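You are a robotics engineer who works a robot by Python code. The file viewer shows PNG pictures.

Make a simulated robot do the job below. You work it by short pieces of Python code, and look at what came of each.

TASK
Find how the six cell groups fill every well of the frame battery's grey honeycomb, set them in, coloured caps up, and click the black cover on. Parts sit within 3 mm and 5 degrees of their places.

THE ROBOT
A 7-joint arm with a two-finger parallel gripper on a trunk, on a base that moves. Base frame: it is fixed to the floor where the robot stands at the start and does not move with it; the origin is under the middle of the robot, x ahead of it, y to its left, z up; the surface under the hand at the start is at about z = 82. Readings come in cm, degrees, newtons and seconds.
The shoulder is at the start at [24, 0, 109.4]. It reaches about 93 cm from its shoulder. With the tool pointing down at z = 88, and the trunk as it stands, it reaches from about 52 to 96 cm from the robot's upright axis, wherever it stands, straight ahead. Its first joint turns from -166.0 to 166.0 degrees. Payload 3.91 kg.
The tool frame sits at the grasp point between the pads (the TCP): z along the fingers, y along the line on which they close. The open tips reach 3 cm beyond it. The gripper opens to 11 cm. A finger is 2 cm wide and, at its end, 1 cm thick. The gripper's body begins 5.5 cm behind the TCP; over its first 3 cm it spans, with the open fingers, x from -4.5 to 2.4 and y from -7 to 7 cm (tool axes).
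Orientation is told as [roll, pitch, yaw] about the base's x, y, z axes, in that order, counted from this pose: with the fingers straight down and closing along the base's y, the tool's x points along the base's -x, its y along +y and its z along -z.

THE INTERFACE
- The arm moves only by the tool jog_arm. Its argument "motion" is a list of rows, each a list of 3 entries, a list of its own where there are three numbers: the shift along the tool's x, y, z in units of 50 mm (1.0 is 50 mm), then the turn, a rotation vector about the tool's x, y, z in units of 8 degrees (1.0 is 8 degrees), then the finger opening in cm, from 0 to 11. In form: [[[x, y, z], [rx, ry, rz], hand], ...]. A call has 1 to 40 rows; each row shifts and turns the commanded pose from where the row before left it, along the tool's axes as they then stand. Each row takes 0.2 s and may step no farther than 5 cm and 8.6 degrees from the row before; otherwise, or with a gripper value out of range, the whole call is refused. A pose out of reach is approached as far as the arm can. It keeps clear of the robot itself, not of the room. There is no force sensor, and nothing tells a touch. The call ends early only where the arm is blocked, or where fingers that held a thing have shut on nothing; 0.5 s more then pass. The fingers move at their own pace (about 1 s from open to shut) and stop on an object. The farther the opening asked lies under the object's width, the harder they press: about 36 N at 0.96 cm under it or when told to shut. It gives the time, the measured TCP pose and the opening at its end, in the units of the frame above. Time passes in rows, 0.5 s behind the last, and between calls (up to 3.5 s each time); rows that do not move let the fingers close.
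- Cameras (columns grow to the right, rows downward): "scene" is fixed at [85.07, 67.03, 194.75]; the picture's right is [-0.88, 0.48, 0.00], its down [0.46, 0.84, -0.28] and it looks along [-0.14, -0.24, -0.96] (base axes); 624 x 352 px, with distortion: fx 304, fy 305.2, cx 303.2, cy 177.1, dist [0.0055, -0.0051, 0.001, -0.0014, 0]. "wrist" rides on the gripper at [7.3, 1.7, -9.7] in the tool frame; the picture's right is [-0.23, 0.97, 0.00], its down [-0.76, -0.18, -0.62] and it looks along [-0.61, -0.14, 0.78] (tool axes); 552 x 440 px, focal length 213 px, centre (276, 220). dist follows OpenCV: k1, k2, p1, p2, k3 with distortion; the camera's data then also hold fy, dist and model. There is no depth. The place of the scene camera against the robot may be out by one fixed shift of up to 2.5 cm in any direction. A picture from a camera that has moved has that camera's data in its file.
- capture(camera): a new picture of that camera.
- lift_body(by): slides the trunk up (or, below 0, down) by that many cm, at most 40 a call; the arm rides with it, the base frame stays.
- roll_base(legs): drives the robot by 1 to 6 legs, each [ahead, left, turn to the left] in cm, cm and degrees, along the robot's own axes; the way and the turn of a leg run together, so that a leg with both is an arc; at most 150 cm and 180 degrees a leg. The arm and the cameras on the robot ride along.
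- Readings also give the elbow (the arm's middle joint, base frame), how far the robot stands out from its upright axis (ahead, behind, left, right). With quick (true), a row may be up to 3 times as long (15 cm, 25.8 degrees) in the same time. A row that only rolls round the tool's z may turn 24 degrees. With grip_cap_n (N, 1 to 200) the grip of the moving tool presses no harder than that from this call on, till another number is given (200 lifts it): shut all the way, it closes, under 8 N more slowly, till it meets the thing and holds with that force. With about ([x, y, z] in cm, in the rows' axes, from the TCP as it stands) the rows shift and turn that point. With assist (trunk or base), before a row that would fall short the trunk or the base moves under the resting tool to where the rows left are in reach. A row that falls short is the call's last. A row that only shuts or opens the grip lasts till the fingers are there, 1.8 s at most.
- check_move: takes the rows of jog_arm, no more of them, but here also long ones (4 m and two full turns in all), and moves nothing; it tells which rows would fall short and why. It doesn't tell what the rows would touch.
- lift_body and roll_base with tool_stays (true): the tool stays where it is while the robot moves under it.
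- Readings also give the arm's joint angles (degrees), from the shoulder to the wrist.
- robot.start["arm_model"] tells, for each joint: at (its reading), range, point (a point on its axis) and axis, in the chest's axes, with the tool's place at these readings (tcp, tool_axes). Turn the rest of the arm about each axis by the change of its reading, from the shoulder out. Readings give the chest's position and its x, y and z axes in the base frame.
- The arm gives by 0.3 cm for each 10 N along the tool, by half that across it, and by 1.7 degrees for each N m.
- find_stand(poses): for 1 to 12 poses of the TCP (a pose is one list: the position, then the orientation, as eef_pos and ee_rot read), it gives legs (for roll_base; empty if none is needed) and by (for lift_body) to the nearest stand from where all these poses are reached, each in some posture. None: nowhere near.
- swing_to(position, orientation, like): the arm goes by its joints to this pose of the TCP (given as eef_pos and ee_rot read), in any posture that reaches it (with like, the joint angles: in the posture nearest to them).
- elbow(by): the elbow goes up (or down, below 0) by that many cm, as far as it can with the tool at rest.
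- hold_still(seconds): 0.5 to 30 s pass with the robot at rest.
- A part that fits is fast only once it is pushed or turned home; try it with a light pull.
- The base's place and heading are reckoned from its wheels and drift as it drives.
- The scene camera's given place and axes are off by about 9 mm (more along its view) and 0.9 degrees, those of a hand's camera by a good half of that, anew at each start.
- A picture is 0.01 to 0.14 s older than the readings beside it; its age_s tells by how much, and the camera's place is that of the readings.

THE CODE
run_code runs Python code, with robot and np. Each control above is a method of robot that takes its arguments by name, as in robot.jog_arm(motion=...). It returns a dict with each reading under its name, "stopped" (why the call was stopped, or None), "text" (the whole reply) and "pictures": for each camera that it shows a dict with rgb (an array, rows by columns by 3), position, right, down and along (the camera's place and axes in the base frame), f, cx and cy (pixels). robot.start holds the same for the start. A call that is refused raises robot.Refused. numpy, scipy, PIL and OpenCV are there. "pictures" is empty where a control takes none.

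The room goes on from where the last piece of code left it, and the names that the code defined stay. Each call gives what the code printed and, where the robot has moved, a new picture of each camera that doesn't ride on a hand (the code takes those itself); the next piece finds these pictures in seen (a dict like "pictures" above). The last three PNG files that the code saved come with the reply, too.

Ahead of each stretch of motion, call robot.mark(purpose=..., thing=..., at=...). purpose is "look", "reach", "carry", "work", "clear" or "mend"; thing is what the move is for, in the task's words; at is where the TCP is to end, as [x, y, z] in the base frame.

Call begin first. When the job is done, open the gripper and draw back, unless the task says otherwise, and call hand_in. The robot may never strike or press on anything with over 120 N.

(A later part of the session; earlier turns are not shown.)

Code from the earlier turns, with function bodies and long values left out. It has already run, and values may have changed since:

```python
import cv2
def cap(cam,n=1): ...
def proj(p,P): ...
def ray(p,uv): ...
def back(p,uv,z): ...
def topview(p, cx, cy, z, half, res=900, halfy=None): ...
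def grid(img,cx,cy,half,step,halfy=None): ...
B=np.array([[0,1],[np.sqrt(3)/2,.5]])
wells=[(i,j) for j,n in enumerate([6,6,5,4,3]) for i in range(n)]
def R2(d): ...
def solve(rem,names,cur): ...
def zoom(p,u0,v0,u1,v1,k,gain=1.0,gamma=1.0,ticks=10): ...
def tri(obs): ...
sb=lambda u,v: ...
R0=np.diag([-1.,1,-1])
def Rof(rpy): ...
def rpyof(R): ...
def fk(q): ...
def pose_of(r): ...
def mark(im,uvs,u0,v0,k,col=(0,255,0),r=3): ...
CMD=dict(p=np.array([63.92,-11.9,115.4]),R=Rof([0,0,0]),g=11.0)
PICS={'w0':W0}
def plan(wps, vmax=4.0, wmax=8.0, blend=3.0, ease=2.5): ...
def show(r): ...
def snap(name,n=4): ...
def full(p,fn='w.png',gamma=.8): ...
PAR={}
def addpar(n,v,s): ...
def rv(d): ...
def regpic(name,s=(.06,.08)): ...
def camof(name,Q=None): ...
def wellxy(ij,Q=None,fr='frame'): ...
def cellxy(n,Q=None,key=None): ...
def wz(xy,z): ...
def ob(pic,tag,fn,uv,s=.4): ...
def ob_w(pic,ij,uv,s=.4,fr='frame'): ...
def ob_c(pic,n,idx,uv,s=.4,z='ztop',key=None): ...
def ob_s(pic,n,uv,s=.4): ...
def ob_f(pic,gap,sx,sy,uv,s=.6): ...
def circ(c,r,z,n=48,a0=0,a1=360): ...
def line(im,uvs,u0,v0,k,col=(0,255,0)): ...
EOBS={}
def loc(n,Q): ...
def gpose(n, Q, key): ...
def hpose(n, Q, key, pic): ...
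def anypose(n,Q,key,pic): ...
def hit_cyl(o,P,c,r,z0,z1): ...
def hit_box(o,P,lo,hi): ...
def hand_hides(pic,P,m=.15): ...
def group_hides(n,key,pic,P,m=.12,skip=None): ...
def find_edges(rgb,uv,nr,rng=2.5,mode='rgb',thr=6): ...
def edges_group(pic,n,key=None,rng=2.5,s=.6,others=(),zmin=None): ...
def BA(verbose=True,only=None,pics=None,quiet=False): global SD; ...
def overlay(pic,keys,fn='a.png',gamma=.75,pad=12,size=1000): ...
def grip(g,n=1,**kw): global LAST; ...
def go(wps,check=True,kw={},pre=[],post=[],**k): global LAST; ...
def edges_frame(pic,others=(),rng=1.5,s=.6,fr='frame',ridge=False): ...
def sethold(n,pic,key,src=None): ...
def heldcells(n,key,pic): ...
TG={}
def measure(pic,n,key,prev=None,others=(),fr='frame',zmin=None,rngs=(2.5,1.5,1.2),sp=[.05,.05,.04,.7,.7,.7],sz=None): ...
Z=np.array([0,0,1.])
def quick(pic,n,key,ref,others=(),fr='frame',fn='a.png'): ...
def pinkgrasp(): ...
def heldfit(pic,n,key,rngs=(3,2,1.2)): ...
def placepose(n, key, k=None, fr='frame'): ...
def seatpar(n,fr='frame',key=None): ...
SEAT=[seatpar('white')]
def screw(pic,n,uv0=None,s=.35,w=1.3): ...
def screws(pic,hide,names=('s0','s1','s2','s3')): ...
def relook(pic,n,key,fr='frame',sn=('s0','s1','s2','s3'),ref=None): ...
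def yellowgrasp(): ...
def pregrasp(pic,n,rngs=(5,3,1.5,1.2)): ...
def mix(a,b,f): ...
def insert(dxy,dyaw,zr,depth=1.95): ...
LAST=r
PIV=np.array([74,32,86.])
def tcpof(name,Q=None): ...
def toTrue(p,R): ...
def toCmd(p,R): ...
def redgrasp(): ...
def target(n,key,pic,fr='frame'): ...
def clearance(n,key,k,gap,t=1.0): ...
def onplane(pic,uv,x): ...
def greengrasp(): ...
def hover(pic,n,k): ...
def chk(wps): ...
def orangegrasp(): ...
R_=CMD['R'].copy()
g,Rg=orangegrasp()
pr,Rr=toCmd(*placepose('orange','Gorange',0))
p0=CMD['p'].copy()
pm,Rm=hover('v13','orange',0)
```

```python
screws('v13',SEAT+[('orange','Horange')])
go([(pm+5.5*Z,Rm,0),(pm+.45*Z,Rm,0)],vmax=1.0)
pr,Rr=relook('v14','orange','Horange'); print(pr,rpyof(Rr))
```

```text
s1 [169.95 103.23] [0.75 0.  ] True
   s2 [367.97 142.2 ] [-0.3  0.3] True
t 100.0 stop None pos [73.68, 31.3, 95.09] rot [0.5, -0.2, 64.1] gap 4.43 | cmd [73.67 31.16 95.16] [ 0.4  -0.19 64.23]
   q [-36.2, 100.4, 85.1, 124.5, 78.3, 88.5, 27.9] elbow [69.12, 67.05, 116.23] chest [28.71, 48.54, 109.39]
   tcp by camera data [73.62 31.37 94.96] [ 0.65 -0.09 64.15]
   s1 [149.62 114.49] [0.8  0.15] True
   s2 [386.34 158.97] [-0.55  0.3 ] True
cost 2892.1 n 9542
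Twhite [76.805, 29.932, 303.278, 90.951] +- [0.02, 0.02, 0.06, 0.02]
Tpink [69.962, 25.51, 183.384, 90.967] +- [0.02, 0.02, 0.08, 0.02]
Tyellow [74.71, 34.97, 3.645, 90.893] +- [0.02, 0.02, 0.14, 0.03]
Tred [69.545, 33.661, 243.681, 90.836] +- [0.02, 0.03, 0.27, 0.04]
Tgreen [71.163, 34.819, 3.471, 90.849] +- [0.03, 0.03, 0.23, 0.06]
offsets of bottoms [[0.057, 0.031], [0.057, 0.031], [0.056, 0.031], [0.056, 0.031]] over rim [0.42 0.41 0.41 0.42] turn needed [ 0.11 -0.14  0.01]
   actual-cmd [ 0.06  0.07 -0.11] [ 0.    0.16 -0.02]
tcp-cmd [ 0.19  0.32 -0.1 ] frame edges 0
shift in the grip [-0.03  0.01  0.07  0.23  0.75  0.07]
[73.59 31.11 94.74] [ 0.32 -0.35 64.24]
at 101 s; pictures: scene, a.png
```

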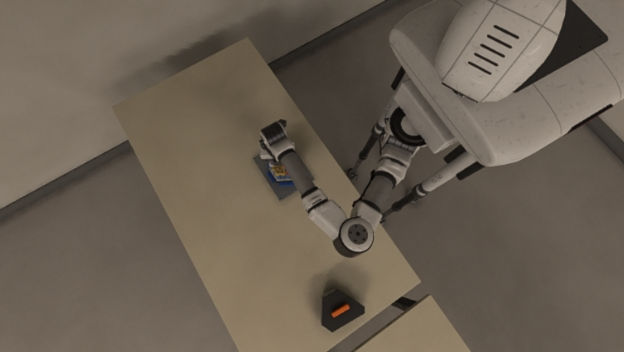

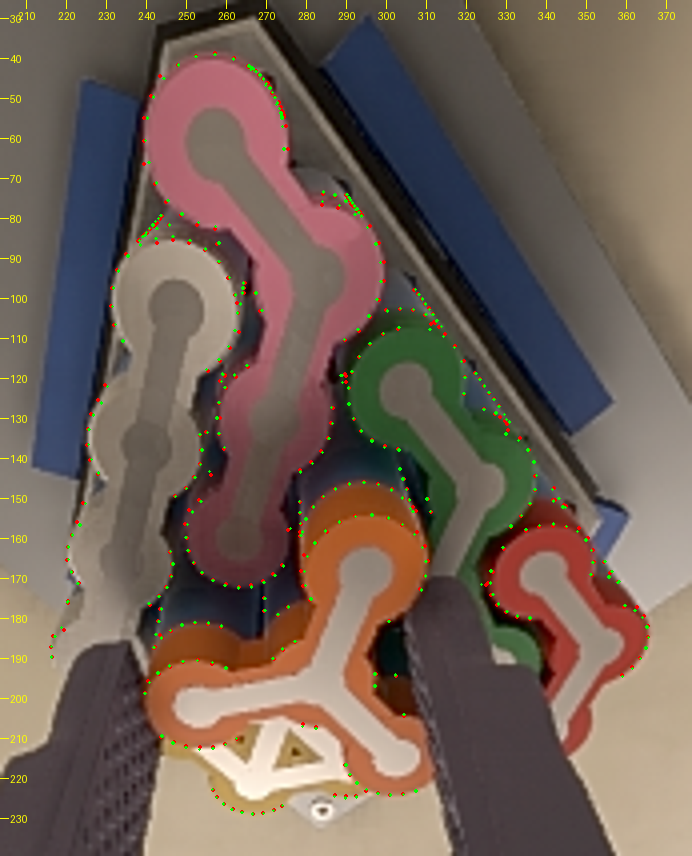

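```python
insert((-.04,-.03),0,94.82)
pr,Rr=relook('v15','orange','Horange'); print(tcpof('v15')[0])
```

```text
t 104.4 stop None pos [73.54, 31.16, 94.01] rot [0.3, -0.2, 64.2] gap 4.43 | cmd [73.63 31.13 94.12] [ 0.4  -0.19 64.23]
   q [-36.2, 99.8, 86.4, 125.2, 79.8, 87.6, 27.4] elbow [68.98, 67.17, 115.71] chest [28.72, 48.53, 109.39]
   tcp by camera data [73.55 31.17 93.97] [ 0.41 -0.11 64.18]
   s1 [144.65 118.  ] [0.35 0.15] True
   s2 [390.3  164.04] [-0.2   0.15] True
cost 3016.1 n 9809
Twhite [76.805, 29.932, 303.279, 90.952] +- [0.02, 0.02, 0.06, 0.02]
Tpink [69.959, 25.511, 183.36, 90.965] +- [0.02, 0.02, 0.08, 0.02]
Tyellow [74.71, 34.972, 3.67, 90.889] +- [0.02, 0.02, 0.14, 0.03]
Tred [69.539, 33.678, 243.608, 90.823] +- [0.02, 0.03, 0.24, 0.04]
Tgreen [71.166, 34.822, 3.424, 90.84] +- [0.02, 0.02, 0.21, 0.05]
offsets of bottoms [[-0.017, -0.007], [-0.019, -0.007], [-0.016, -0.005], [-0.015, -0.009]] over rim [-0.63 -0.63 -0.62 -0.63] turn needed [ 0.2   0.07 -0.07]
   actual-cmd [-0.01  0.07 -0.11] [-0.08 -0.06  0.05]
tcp-cmd [ 0.12  0.33 -0.11] frame edges 0
shift in the grip [-0.03  0.    0.07  0.19  0.5  -0.16]
[73.75 31.45 94.01]
at 105 s; pictures: scene, a.png
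```

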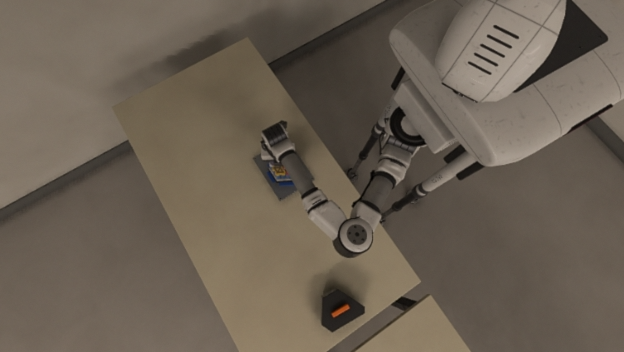

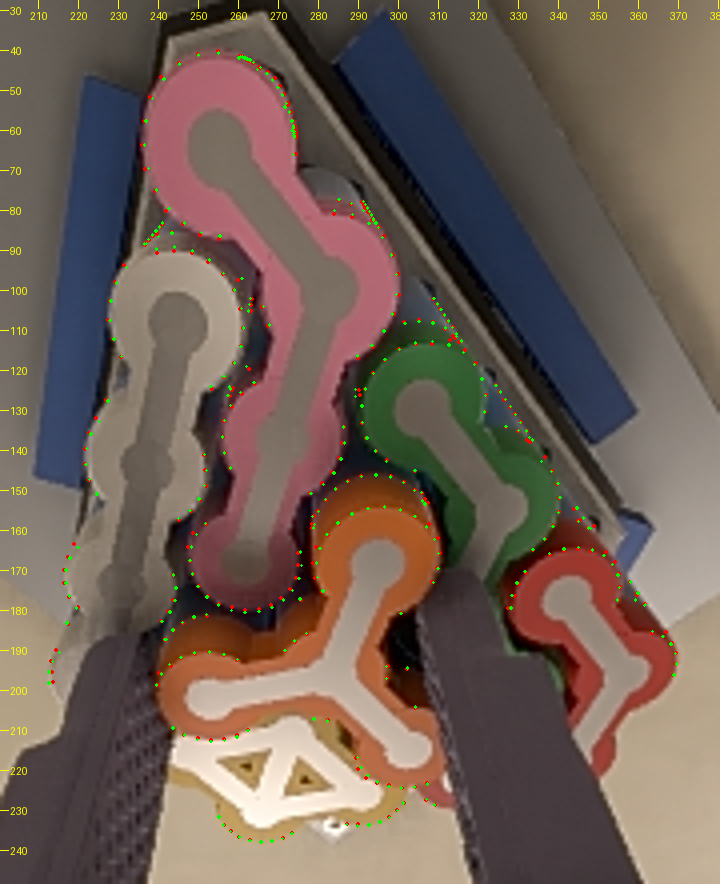

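```python
robot.mark(purpose='clear',thing='orange cell group',at=(CMD['p']+4*Z).tolist())
grip(5.2)
SEAT.append(seatpar('orange'))
def seatlook(pic):
    p=snap(pic); regpic(pic)
    for rng in(2.5,1.5,1.2):
        for m,k in SEAT: edges_group(pic,m,k,rng,others=[o for o in SEAT if o[0]!=m],zmin=PAR['zh'][0]+.3)
        BA(quiet=True,only=['P'+pic,'Torange'],pics=[pic])
    screws(pic,SEAT); BA(verbose=[k for m,k in SEAT]); overlay(pic,[k for m,k in SEAT])
    for m,k in SEAT: print(m,(cellxy(m,key=k)-wellxy(TG[m][1])).mean(0))
seatlook('v16')
```

```text
t 106.1 stop None pos [73.72, 31.09, 94.23] rot [0.2, -0.2, 64.1] gap 5.22 | cmd [73.63 31.13 94.12] [ 0.4  -0.19 64.23]
   q [-36.2, 99.8, 86.3, 125.1, 79.7, 87.6, 27.4] elbow [69.41, 66.78, 115.39] chest [28.7, 48.54, 109.39]
   tcp by camera data [73.45 31.17 94.21] [ 0.35 -0.07 64.2 ]
   s1 [145.17 117.75] [ 0.   -0.15] True
   s2 [389.79 163.78] [-0.35  0.15] True
cost 3150.3 n 10181
Twhite [76.804, 29.933, 303.287, 90.953] +- [0.02, 0.02, 0.06, 0.02]
Tpink [69.958, 25.511, 183.346, 90.963] +- [0.02, 0.02, 0.07, 0.02]
Tyellow [74.709, 34.973, 3.685, 90.888] +- [0.02, 0.02, 0.14, 0.03]
Tred [69.534, 33.679, 243.544, 90.823] +- [0.02, 0.03, 0.21, 0.03]
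Tgreen [71.172, 34.811, 3.391, 90.857] +- [0.02, 0.02, 0.17, 0.04]
Torange [73.146, 31.812, 3.653, 90.866] +- [0.02, 0.03, 0.25, 0.05]
white [ 0.03 -0.04]
pink [-0.01  0.03]
yellow [0.01 0.02]
red [0.06 0.06]
green [-0.01  0.07]
orange [0.02 0.01]
at 106 s; pictures: scene, a.png
```

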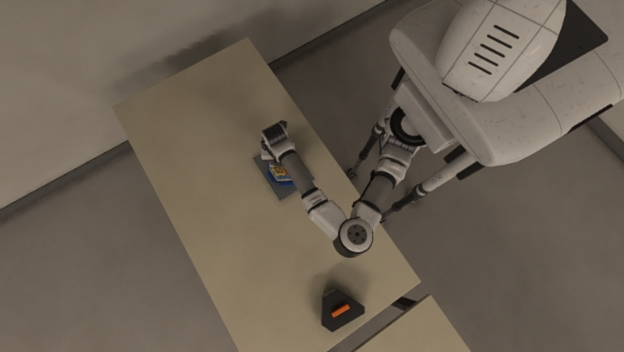

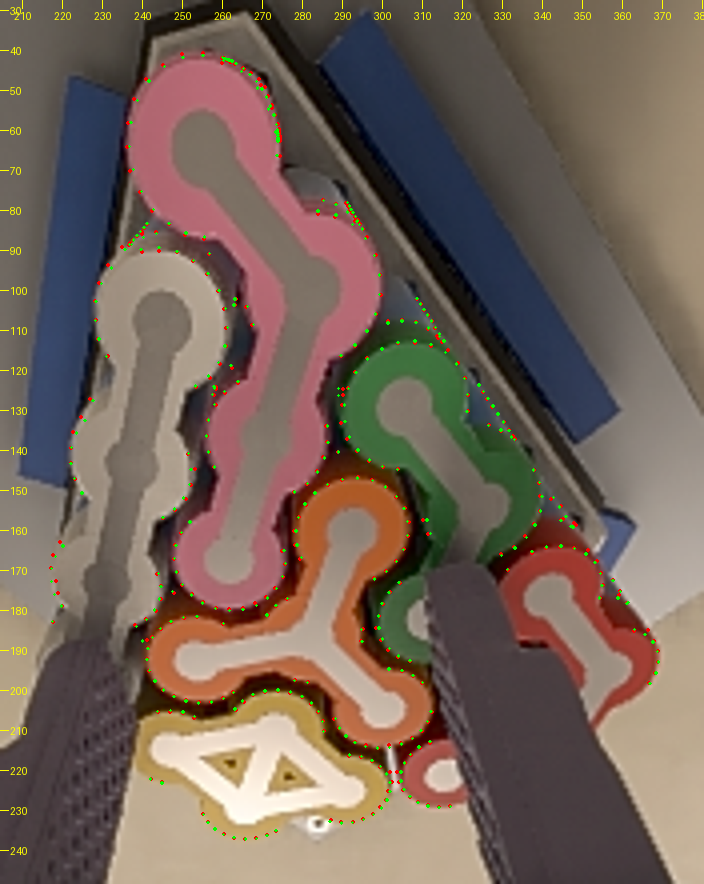

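```python
NA=np.radians([0,60,120,180,240,300]); NN=np.stack([np.cos(NA),np.sin(NA)],1); WL=np.array(wells)@B; WC=WL.mean(0); SUP=((WL-WC)@NN.T).max(0)
def poly(D,Q):
    h=SUP*Q['pitch'][0]+D
    return np.array([np.linalg.solve(NN[[k-1,k]],h[[k-1,k]]) for k in range(6)])  # side k runs from vertex k to k+1
def framepose(Q): return wz(wellxy(np.array(wells).mean(0),Q),0),rv([0,0,Q['frame'][2]])
def drawprism(im,c,pose,V,z0,z1,u0,v0,k,col):
    for z in(z0,z1): line(im,proj(c,wz(np.vstack([V,V[:1]]),z)@pose[1].T+pose[0]),u0,v0,k,col)
def dots(im,c,pose,V,z,u0,v0,k,col):
    P=np.concatenate([V*(1-t)+np.roll(V,-1,0)*t for t in(0,.25,.5,.75)]); mark(im,proj(c,wz(P,z)@pose[1].T+pose[0]),u0,v0,k,col,1.5)
for pic,(u0,v0,u1,v1),k,fn in[('w5',(225,55,400,215),6,'a.png'),('v11',(420,0,552,175),6,'b.png'),('w20',(195,165,305,235),9,'c.png')]:
    c=camof(pic); im=zoom(c,u0,v0,u1,v1,k,gamma=.55); fp=framepose(PAR); zh=PAR['zh'][0]
    dots(im,c,fp,poly(1.25,PAR),zh,u0,v0,k,(0,255,0)); dots(im,c,fp,poly(1.25,PAR),zh-1.78,u0,v0,k,(255,255,0)); dots(im,c,fp,poly(1.6,PAR),zh-1.78,u0,v0,k,(255,0,0)); im.save(fn)
print(framepose(PAR)[0],poly(1.6,PAR))
```

```text
[72.55 31.51  0.  ] [[ 5.72 -2.71]
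 [ 5.72  3.22]
 [-1.18  7.2 ]
 [-4.54  5.26]
 [-4.54 -6.79]
 [-2.94 -7.71]]
at 106 s; pictures: a.png, b.png, c.png
```

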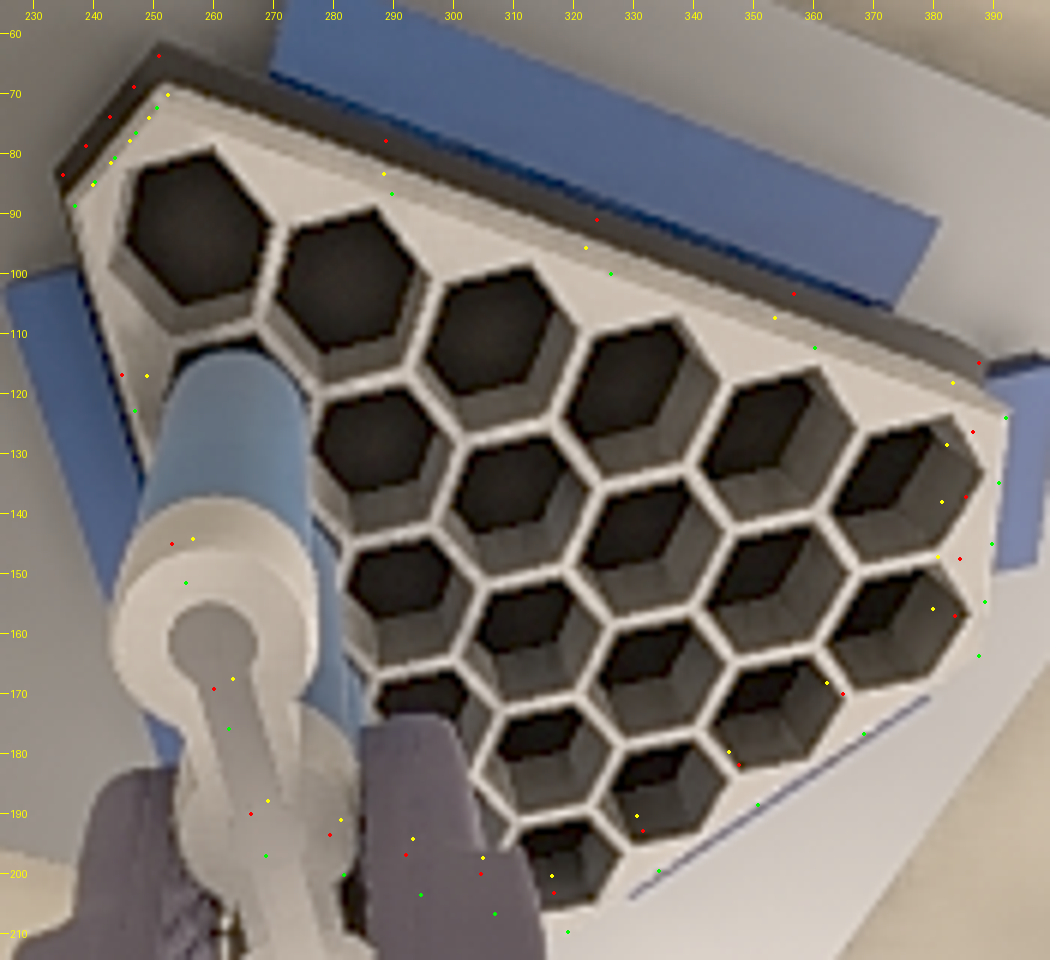

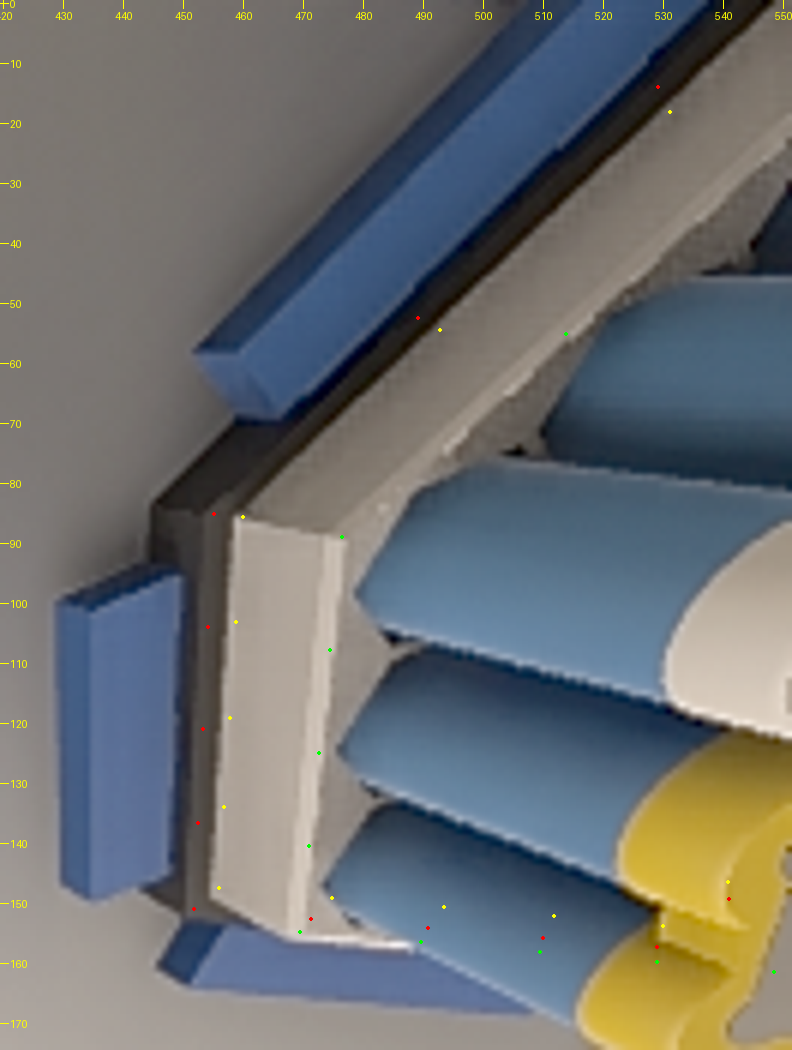

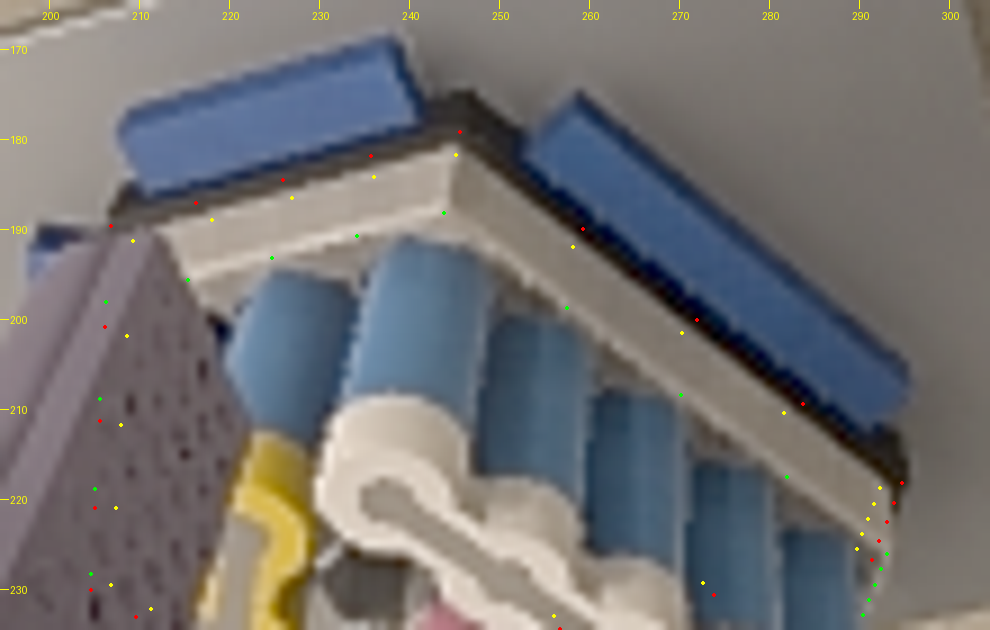

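```python
p0=CMD['p'].copy(); R_=CMD['R'].copy()
h,Rh=toCmd([80.62,84.97,99.5],Rof([0,0,-1.5])); print(h,rpyof(Rh))
robot.mark(purpose='reach',thing='black cover',at=[float(h[0]),float(h[1]),93])
go([(p0+3*Z,R_,5.2),(p0+[.7,4,5.5],[0,0,58],5.2),(h-[0,12,0],Rh,4.5)])
V17=snap('v17'); full(V17,gamma=.65); regpic('v17')
```

```text
[80.01 84.78 99.43] [-0.07  0.07 -0.98]
t 109.3 stop None pos [79.97, 72.78, 99.49] rot [0.2, 0.3, -1.0] gap 4.65 | cmd [80.01 72.78 99.43] [-0.07  0.07 -0.98]
   q [-83.2, 96.6, 79.3, 105.9, 80.6, 98.7, 157.6] elbow [46.01, 83.73, 114.13] chest [28.71, 48.54, 109.36]
   tcp by camera data [79.91 72.87 99.28] [ 0.23  0.28 -0.95]
at 109 s; pictures: scene, w.png
```

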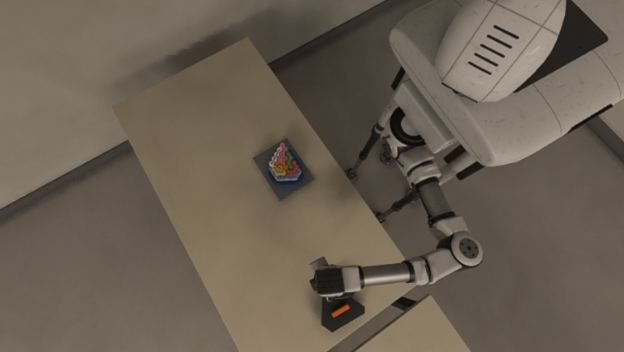

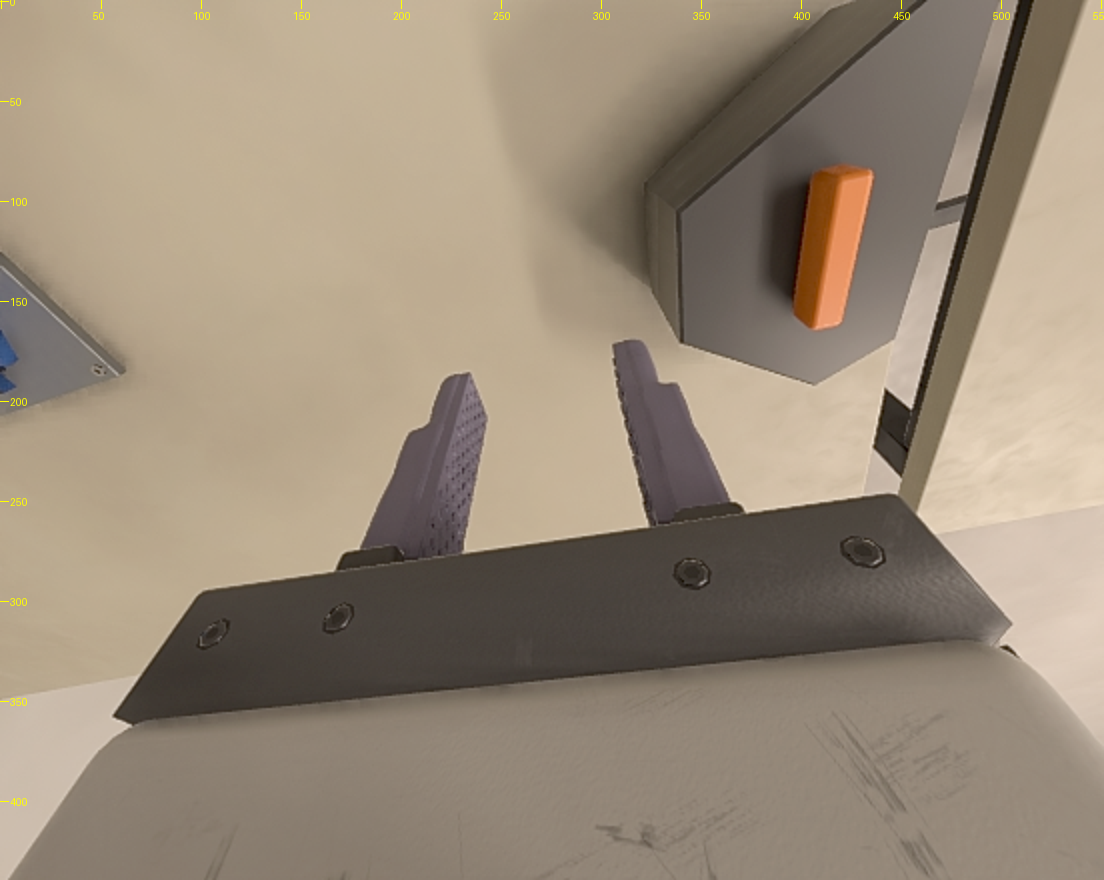

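```python
S1=cap('scene',8); PICS['S1']=S1
zoom(V17,310,0,510,200,5,gamma=.6).save('a.png')
before=LAST
r=robot.roll_base(legs=[[0,12,0]]); LAST=r; print(r['text']); print(before['chest axes'])
```

```text
time_s: 111.2
eef_pos: [79.75, 85.08, 99.38]
ee_rot: [0.3, 0.3, -0.9]
finger_gap: 4.65
joint angles: [-83.1, 96.7, 79.3, 105.9, 80.7, 98.7, 157.5]
elbow: [45.84, 95.69, 114.34]
trunk travel left (down, up): [-60.8, 7.5]
robot x, y, heading: [14.44, 60.35, 0.8]
stands out: [70.4, 34.0, 41.6, 34.0]
chest position: [28.65, 60.53, 109.38]
chest axes: [[0.9999, 0.0133, 0.0], [-0.0133, 0.9999, -0.0002], [0.0, 0.0002, 1.0]]
[[1.0, 0.01, -0.0001], [-0.01, 1.0, 0.0], [0.0001, 0.0, 1.0]]
at 111 s; pictures: scene, a.png
```

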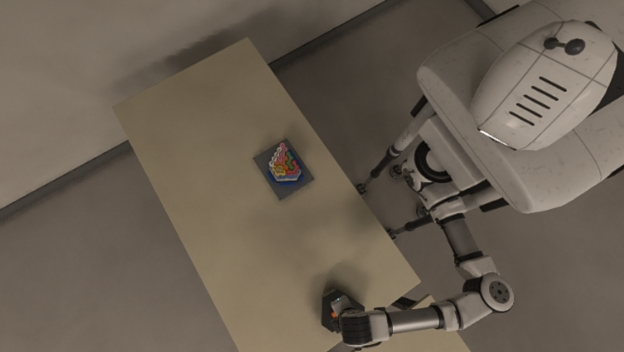

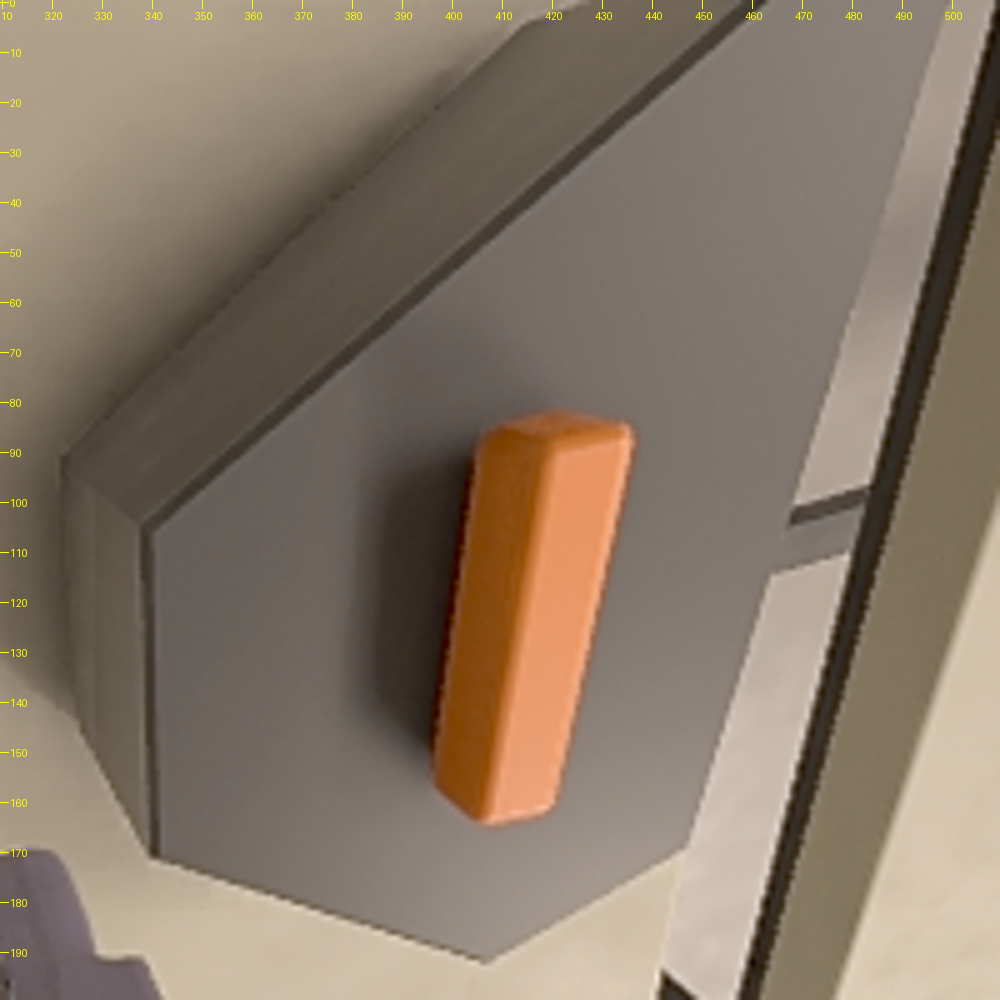

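```python
addpar('stand2',PAR['stand'],[.3,.3,.05,.04,.04,.3])
def tcpof(name,Q=None):
    Q=Q or PAR; p,R=PICS[name]['tcp']; d=Q['P'+name]; p,R=p+d[:3],rv(d[3:])@R
    if name[0] in 'vu':
        s=Q['stand' if name[0]=='v' else 'stand2']; Rs=rv(s[3:]); p,R=PIV+s[:3]+Rs@(p-PIV),Rs@R
    return p,R
def toTrue(p,R): s=PAR['stand2']; Rs=rv(s[3:]); return PIV+s[:3]+Rs@(np.array(p)-PIV),Rs@R
def toCmd(p,R): s=PAR['stand2']; Rs=rv(s[3:]); return PIV+Rs.T@(np.array(p)-PIV-s[:3]),Rs.T@R
CMD['p']=np.array([79.8,85.0,99.39]); CMD['R']=Rof([.24,.29,-.82])
U0=snap('u0'); regpic('u0'); full(U0,gamma=.65)
addpar('cover',[80.6,84.8,-91.5],[2,2,5]); addpar('cdim',[1.72,7.6,.14],[.15,.3,.04]); addpar('hdim',[0,0,.7,3,2],[.3,.3,.15,.2,.2])
def cpose(Q,key,pic):
    v=Q[key]
    if len(v)==3: return np.array([v[0],v[1],Q['ztab'][0]+Q['cdim'][1]]),rv([0,0,v[2]])
    if key.startswith('T'): return v[:3],rv([v[3],v[4],0])@rv([0,0,v[5]])
    p,R=tcpof(pic,Q); H=R@R0.T; return p+H@v[:3],H@rv([v[3],v[4],0])@rv([0,0,v[5]])
def cverts(Q):
    D,H,ch=Q['cdim']; x,y,a,b,h=Q['hdim']; hv=np.array([[x+a,y-b],[x+a,y+b],[x-a,y+b],[x-a,y-b]])
    return np.vstack([wz(poly(D-ch,Q),0),wz(poly(D,Q),-ch),wz(poly(D,Q),-H),wz(hv,h),wz(hv,0)])
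def ob_cv(pic,key,idx,uv,s=.6):
    def fn(Q): p,R=cpose(Q,key,pic); return cverts(Q)[idx]@R.T+p
    ob(pic,'cover',fn,uv,s)
def edges_cover(pic,key,rng=2,s=.6,bottom=True,handle=True):
    p,R=cpose(PAR,key,pic); cam=camof(pic); o=R.T@(cam['position']-p); V=cverts(PAR); E=[]
    out=[(o[:2]-V[6+k,:2])@NN[k] for k in range(6)]
    for k in range(6):
        k1=(k+1)%6
        if out[k]>0:
            E.append((k,k1))
            if out[k]>1.5 and bottom: E.append((12+k,12+k1))
        else: E.append((6+k,6+k1) if -out[k]<o[2] else (k,k1))
        if (out[k]>0)!=(out[k-1]>0): E.append((6+k,12+k))
    nc=len(E)
    if handle:
        for k,n in enumerate([(1,0),(0,1),(-1,0),(0,-1)]):
            f=(o[:2]-V[18+k,:2])@np.array(n)>0; E.append((18+4*f+k,18+4*f+(k+1)%4))
    A=[];Bq=[];T=[];C=[]
    for i,(a,b) in enumerate(E):
        L=np.linalg.norm(np.diff(proj(cam,V[[a,b]]@R.T+p),axis=0)); n=int(np.clip(L/5,2,20)); m=.1 if i<nc else .2
        for t in np.linspace(m,1-m,n): A.append(a);Bq.append(b);T.append(t);C.append(i<nc)
    A,Bq,T,C=map(np.array,(A,Bq,T,C))
    def mk(A,Bq,T):
        def fn(Q): p,R=cpose(Q,key,pic); V=cverts(Q); return (V[A]*(1-T[:,None])+V[Bq]*T[:,None])@R.T+p
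        return fn
    P=mk(A,Bq,T)(PAR); uv=proj(cam,P); t=proj(cam,mk(A,Bq,T+.01)(PAR))-uv; t/=np.linalg.norm(t,axis=1)[:,None]; nr=np.stack([t[:,1],-t[:,0]],1)
    x,y,a,b,h=PAR['hdim']; vis=~(hand_hides(pic,P)|(C&hit_box(o,(P-p)@R,[x-a-.2,y-b-.2,0],[x+a+.2,y+b+.2,h+.2])))
    e,ok=find_edges(cam['rgb'],uv,nr,rng,thr=3); ok&=vis
    EOBS[(pic,key)]=(pic,mk(A[ok],Bq[ok],T[ok]),e[ok],nr[ok],s); return ok.sum()
ob_cv('v17','cover',[0,12,1,8,9],[(340,106),(321.7,90.7),(341.3,171),(406.7,192.3),(446.8,169)])
ob_cv('w10','cover',[7,13,8,14],[(45.5,316.6),(74.6,281.5),(14.8,323.2),(46.7,289)],.8)
screw('v17','s3',w=1.6)
BA(quiet=True,only=['cover','cdim','Pv17'],pics=['v17','w10'])
for rng in(4,2.5,1.5): edges_cover('v17','cover',rng); BA(quiet=True,only=['cover','cdim','hdim','Pv17'],pics=['v17','w10'])
for rng in(6,3,1.5): edges_cover('u0','cover',rng); BA(quiet=True,only=['stand2','Pu0'],pics=['u0'])
BA(verbose=['cover','cdim','hdim','stand','stand2','Pu0','Pv17'])
overlay('u0',['cover'],gamma=.6);overlay('v17',['cover'],'b.png',gamma=.6)
```

```text
tcp by camera data [79.65 84.92 99.42] [ 0.42  0.25 -0.87]
   s3 [ 48.29 185.14] [-0.05  0.5 ] True
cost 3198.7 n 10412
stand [0.145, 0.269, 0.002, 0.081, -0.07, -0.502] +- [0.02, 0.02, 0.02, 0.03, 0.03, 0.04]
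Pv17 [-0.033, 0.022, 0.019, 0.069, 0.028, 0.008] +- [0.05, 0.05, 0.04, 0.06, 0.07, 0.07]
stand2 [0.28, 0.044, -0.025, 0.038, -0.064, -0.619] +- [0.16, 0.1, 0.04, 0.04, 0.04, 0.16]
Pu0 [0.005, -0.009, -0.035, -0.054, 0.027, 0.003] +- [0.06, 0.06, 0.05, 0.08, 0.08, 0.08]
cover [80.737, 84.959, -91.832] +- [0.07, 0.07, 0.13]
cdim [1.679, 7.688, 0.122] +- [0.02, 0.06, 0.02]
hdim [-0.004, -0.105, 0.648, 2.951, 1.826] +- [0.01, 0.03, 0.01, 0.03, 0.04]
at 111 s; pictures: w.png, a.png, b.png
```

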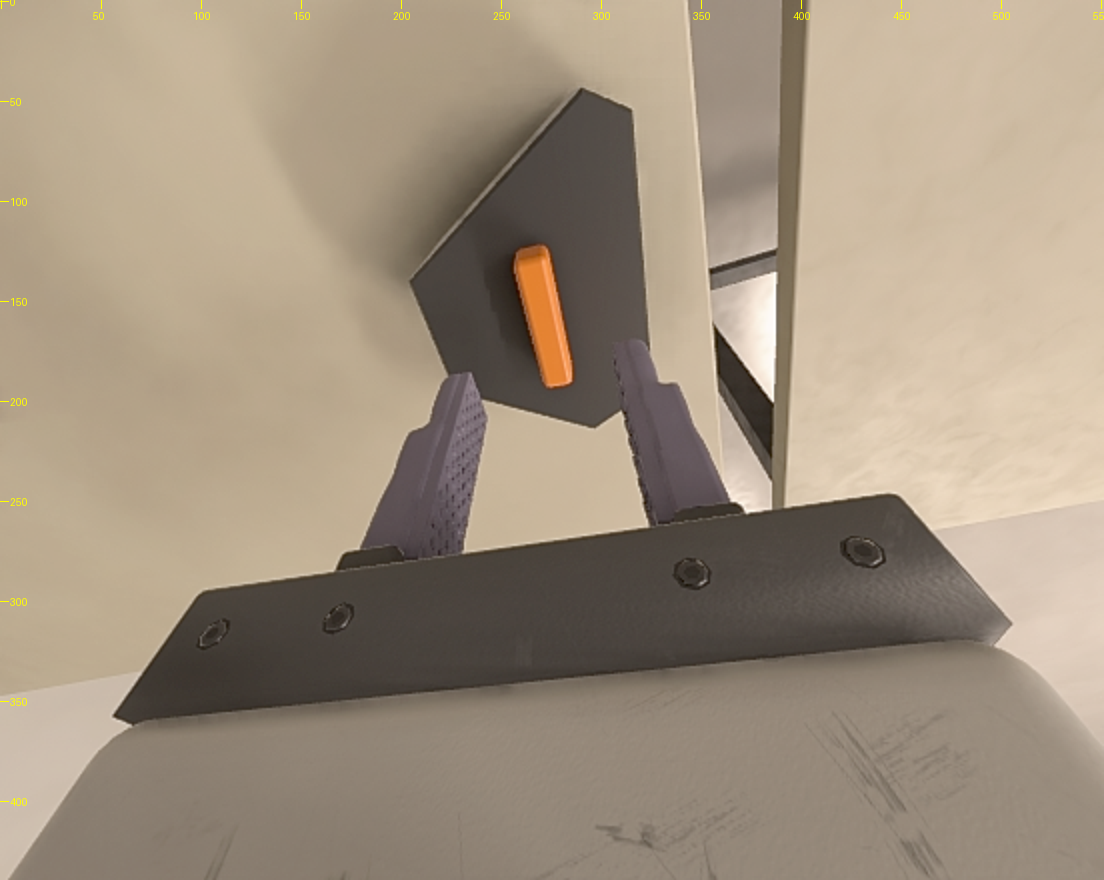

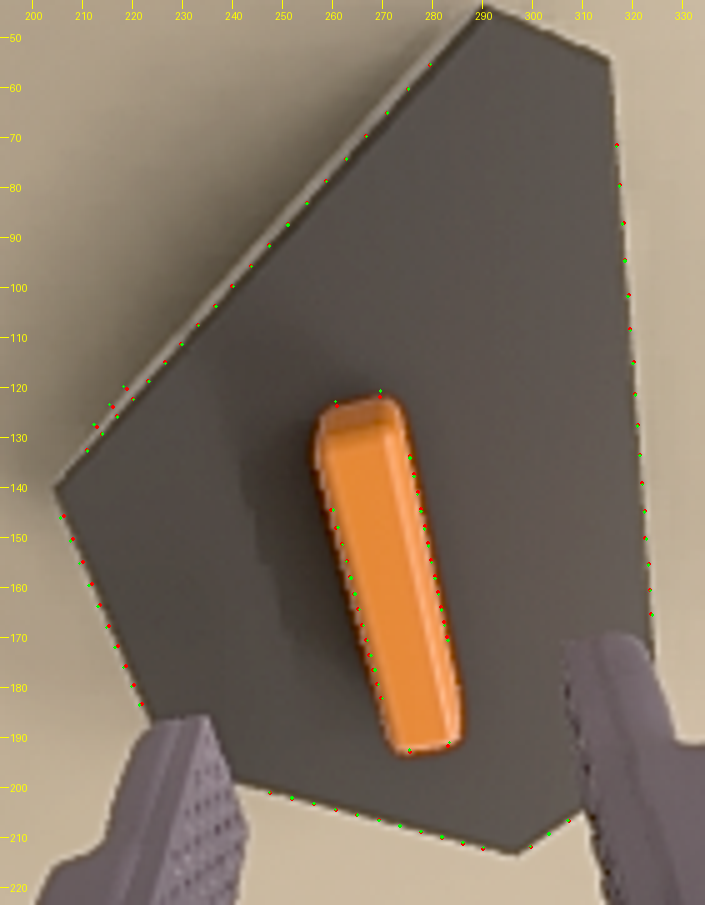

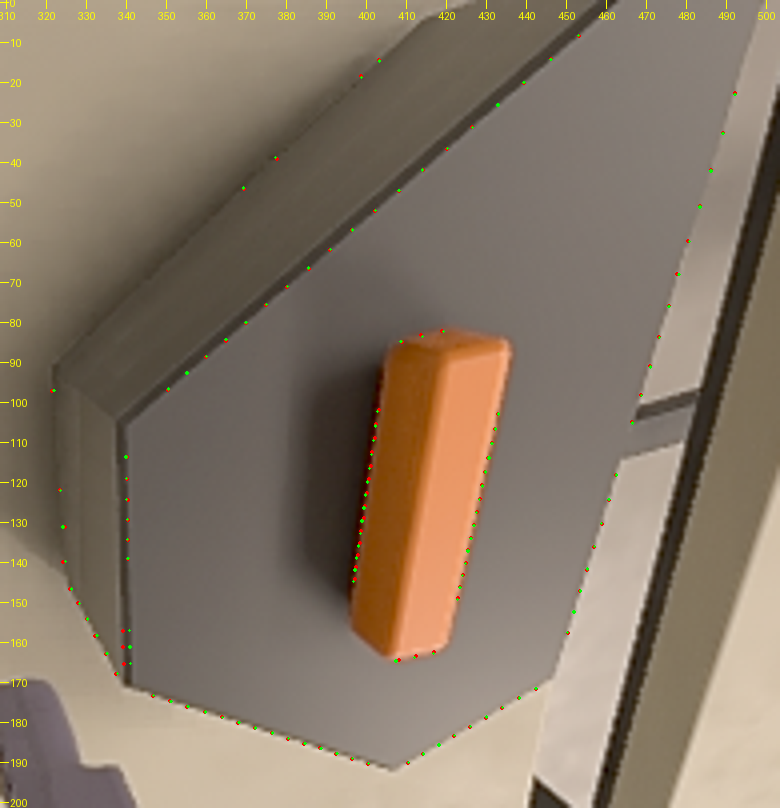

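```python
c=camof('u0'); p,R=cpose(PAR,'cover','u0'); V=cverts(PAR)@R.T+p
im=zoom(c,265,30,335,85,12,gamma=.6); mark(im,proj(c,V[:6]),265,30,12,(0,255,0),2); mark(im,proj(c,V[6:12]),265,30,12,(255,0,0),2); mark(im,proj(c,V[12:18]),265,30,12,(255,255,0),2); im.save('a.png')
g,Rg=toCmd(p+[0,0,3.25],Rof([0,0,PAR['cover'][2]+90])); print(g,rpyof(Rg))
```

```text
[79.89 84.99 93.05] [-0.04  0.06 -1.21]
at 111 s; pictures: a.png
```

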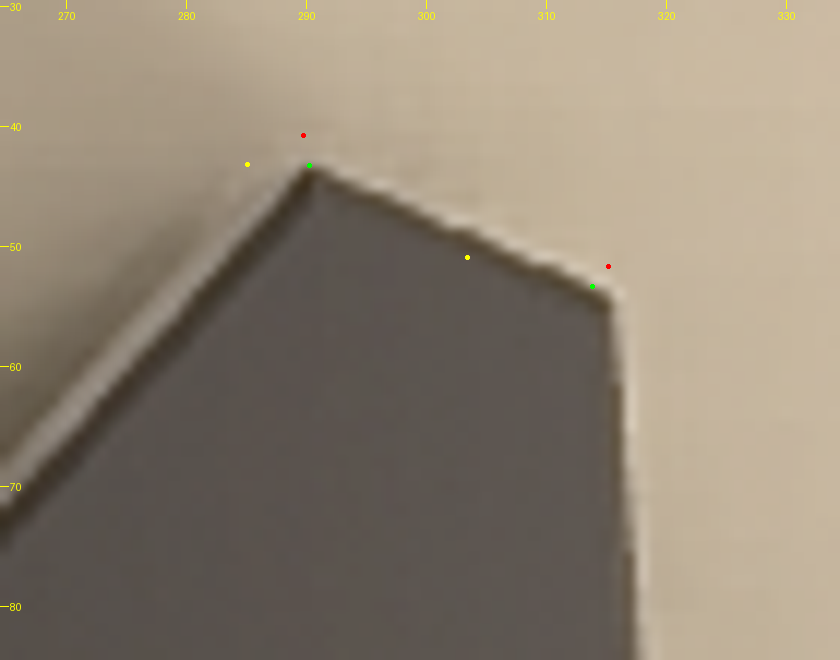

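```python
def edges_cover(pic,key,rng=2,s=.6,bottom=True,handle=True,near=6):
    p,R=cpose(PAR,key,pic); cam=camof(pic); o=R.T@(cam['position']-p); V=cverts(PAR); E=[]
    out=[(o[:2]-V[6+k,:2])@NN[k] for k in range(6)]
    for k in range(6):
        k1=(k+1)%6
        if out[k]>0:
            E.append((near+k,near+k1))
            if out[k]>1.5 and bottom: E.append((12+k,12+k1))
        else: E.append((6+k,6+k1) if -out[k]<o[2] else (k,k1))
        if (out[k]>0)!=(out[k-1]>0) and max(out[k],out[k-1])>1.5 and bottom: E.append((6+k,12+k))
    nc=len(E)
    if handle:
        for k,n in enumerate([(1,0),(0,1),(-1,0),(0,-1)]):
            f=(o[:2]-V[18+k,:2])@np.array(n)>0; E.append((18+4*f+k,18+4*f+(k+1)%4))
    A=[];Bq=[];T=[];C=[]
    for i,(a,b) in enumerate(E):
        L=np.linalg.norm(np.diff(proj(cam,V[[a,b]]@R.T+p),axis=0)); n=int(np.clip(L/4,2,20)); m=.1 if i<nc else .2
        for t in np.linspace(m,1-m,n): A.append(a);Bq.append(b);T.append(t);C.append(i<nc)
    A,Bq,T,C=map(np.array,(A,Bq,T,C))
    def mk(A,Bq,T):
        def fn(Q): p,R=cpose(Q,key,pic); V=cverts(Q); return (V[A]*(1-T[:,None])+V[Bq]*T[:,None])@R.T+p
        return fn
    P=mk(A,Bq,T)(PAR); uv=proj(cam,P); t=proj(cam,mk(A,Bq,T+.01)(PAR))-uv; t/=np.linalg.norm(t,axis=1)[:,None]; nr=np.stack([t[:,1],-t[:,0]],1)
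    x,y,a,b,h=PAR['hdim']; vis=~(C&hit_box(o,(P-p)@R,[x-a-.2,y-b-.2,0],[x+a+.2,y+b+.2,h+.2]))
    if pic[0]!='S': vis&=~hand_hides(pic,P)
    e,ok=find_edges(cam['rgb'],uv,nr,rng,thr=3); ok&=vis
    EOBS[(pic,key)]=(pic,mk(A[ok],Bq[ok],T[ok]),e[ok],nr[ok],s); return ok.sum()
ob_cv('u0','cover',[11,10,6,2],[(290.3,42.9),(315.7,54),(203.8,140),(296.7,213.6)])
for rng in(3,2,1.5):
    edges_cover('u0','cover',rng); edges_cover('v17','cover',1.2,near=0)
    BA(quiet=True,only=['cover','cdim','hdim','Pv17','stand2','Pu0'],pics=['v17','w10','u0'])
BA(verbose=['cover','cdim','hdim','stand','stand2','Pu0','Pv17'])
overlay('u0',['cover'],gamma=.6)
p,R=cpose(PAR,'cover','u0'); g,Rg=toCmd(p+[0,0,3.25],Rof([0,0,PAR['cover'][2]+90])); print(g,rpyof(Rg))
```

```text
cost 3179.6 n 10460
stand [0.145, 0.269, -0.002, 0.069, -0.065, -0.507] +- [0.02, 0.02, 0.02, 0.03, 0.03, 0.04]
Pv17 [-0.026, 0.023, -0.014, 0.031, 0.053, 0.0] +- [0.04, 0.05, 0.04, 0.06, 0.07, 0.07]
stand2 [0.273, 0.014, 0.006, 0.057, -0.076, -0.46] +- [0.15, 0.09, 0.04, 0.04, 0.04, 0.15]
Pu0 [0.005, -0.01, 0.009, -0.049, -0.012, 0.014] +- [0.06, 0.06, 0.05, 0.08, 0.08, 0.08]
cover [80.728, 84.945, -91.808] +- [0.07, 0.07, 0.13]
cdim [1.689, 7.662, 0.153] +- [0.02, 0.06, 0.02]
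hdim [0.008, -0.12, 0.647, 2.949, 1.834] +- [0.01, 0.02, 0.01, 0.02, 0.04]
[80.04 84.99 92.97] [-0.06  0.07 -1.35]
at 111 s; pictures: a.png
```

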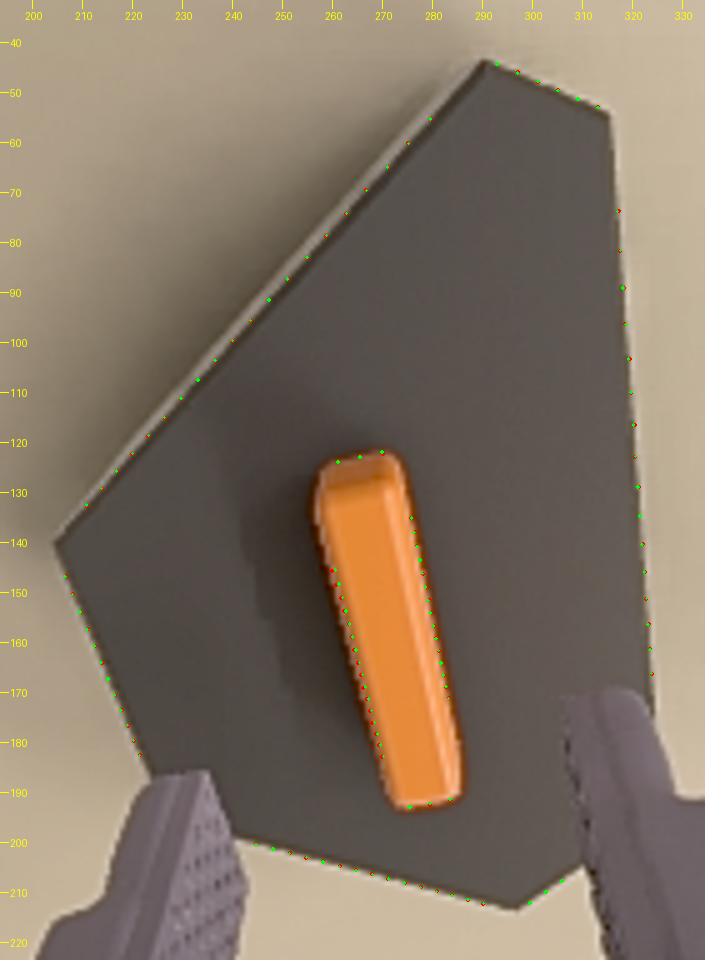

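```python
robot.mark(purpose='reach',thing='black cover',at=g.tolist())
go([(g+[-.05,0,.07],Rg,3.0)],vmax=2,post=[0],kw=dict(grip_cap_n=40))
U1=snap('u1'); regpic('u1')
p_,R_=tcpof('u1'); H_=R_@R0.T; Rl=H_.T@R
addpar('Gcover',[*(H_.T@(p-p_)),-np.degrees(Rl[1,2]),np.degrees(Rl[0,2]),PAR['cover'][2]-rpyof(R_)[2]],[.2,.2,.08,.2,.12,2]); print(PAR['Gcover'])
for rng in(4,2,1.2): edges_cover('u1','Gcover',rng); BA(quiet=True,only=['Gcover'],pics=['u1'])
BA(verbose=['Gcover','cdim']); overlay('u1',['Gcover'],gamma=.6)
```

```text
t 113.1 stop None pos [80.11, 84.95, 92.98] rot [0.1, 0.0, -1.2] gap 1.33 | cmd [79.99 84.99 93.04] [-0.06  0.07 -1.35]
   q [-83.3, 92.1, 85.3, 107.6, 86.6, 94.0, 157.5] elbow [45.72, 96.2, 111.18] chest [28.64, 60.55, 109.38]
   tcp by camera data [79.93 84.95 93.09] [ 0.21  0.12 -1.2 ]
[  0.03   0.01  -3.32  -0.21   0.02 -90.15]
cost 3187.0 n 10544
cdim [1.695, 7.654, 0.159] +- [0.01, 0.05, 0.01]
Gcover [-0.002, 0.071, -3.308, -0.014, 0.003, -90.0] +- [0.02, 0.01, 0.03, 0.16, 0.11, 0.12]
at 113 s; pictures: scene, a.png
```

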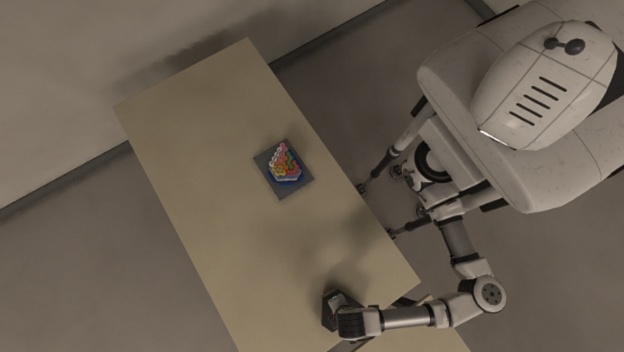

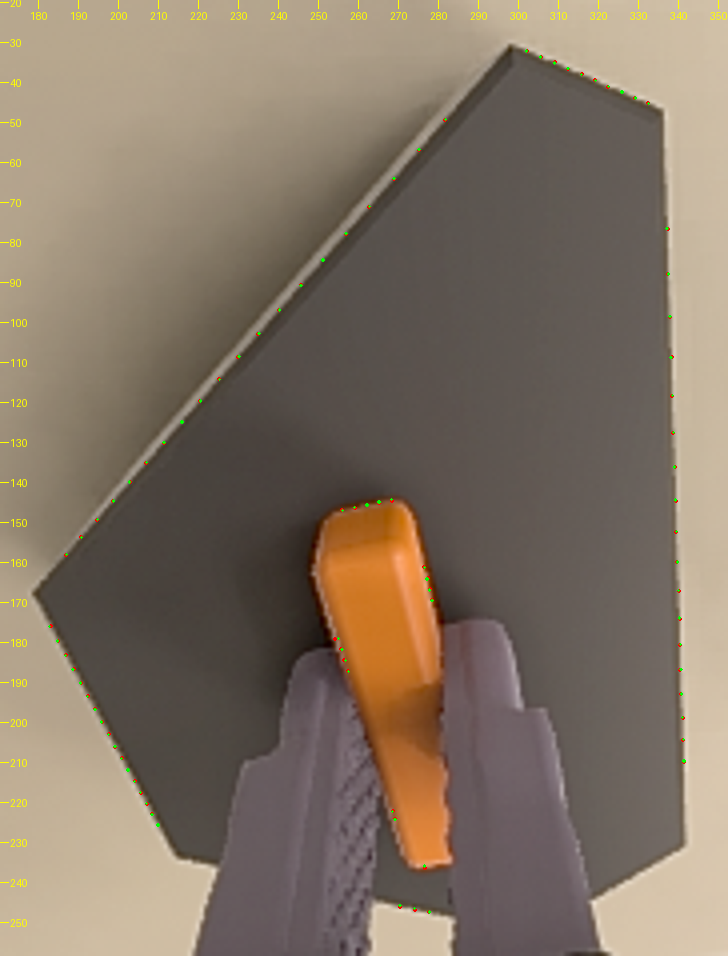

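```python
def coverplace(key):
    v=PAR[key]; c,Rt=framepose(PAR); H=Rt@(rv([v[3],v[4],0])@rv([0,0,v[5]])).T
    top=c+Z*(PAR['zh'][0]-1.76+PAR['cdim'][1]); return top-H@v[:3],H@R0   # seated, true frame
ps,Rs=coverplace('Gcover'); print(ps,rpyof(Rs))
pc,Rc=cpose(PAR,'Gcover','u1'); hull=cv2.convexHull(proj(camof('u1'),cverts(PAR)@Rc.T+pc).astype(np.float32))
p1,R1=tcpof('u1')
for dz in(8.3,2.3,0):
    for n in('s0','s1','s2','s3'):
        X=Rs.T@(wz(PAR[n],PAR['zs'])-ps-dz*Z); P=p1+R1@X; uv=proj(camof('u1'),P)
        print(dz,n,uv,'cover dist',round(cv2.pointPolygonTest(hull,(float(uv[0]),float(uv[1])),True),1),hand_hides('u1',P[None]))
```

```text
[72.62 31.51 95.  ] [ 0.01 -0.   93.45]
8.3 s0 [317.78   3.77] cover dist -32.3 [ True]
8.3 s1 [183.67  44.48] cover dist -75.0 [False]
8.3 s2 [329.37 174.88] cover dist 11.0 [False]
8.3 s3 [240.   192.52] cover dist 42.3 [ True]
2.3 s0 [330.01  -8.54] cover dist -48.4 [ True]
2.3 s1 [160.68  43.76] cover dist -92.9 [False]
2.3 s2 [338.42 195.93] cover dist 2.6 [False]
2.3 s3 [234.67 214.95] cover dist 22.6 [ True]
0 s0 [336.75 -15.33] cover dist -57.3 [ True]
0 s1 [148.45  43.38] cover dist -102.4 [False]
0 s2 [342.74 205.97] cover dist -1.4 [False]
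0 s3 [232.16 225.5 ] cover dist 11.7 [ True]
at 113 s; pictures: none, as the robot has not moved
```

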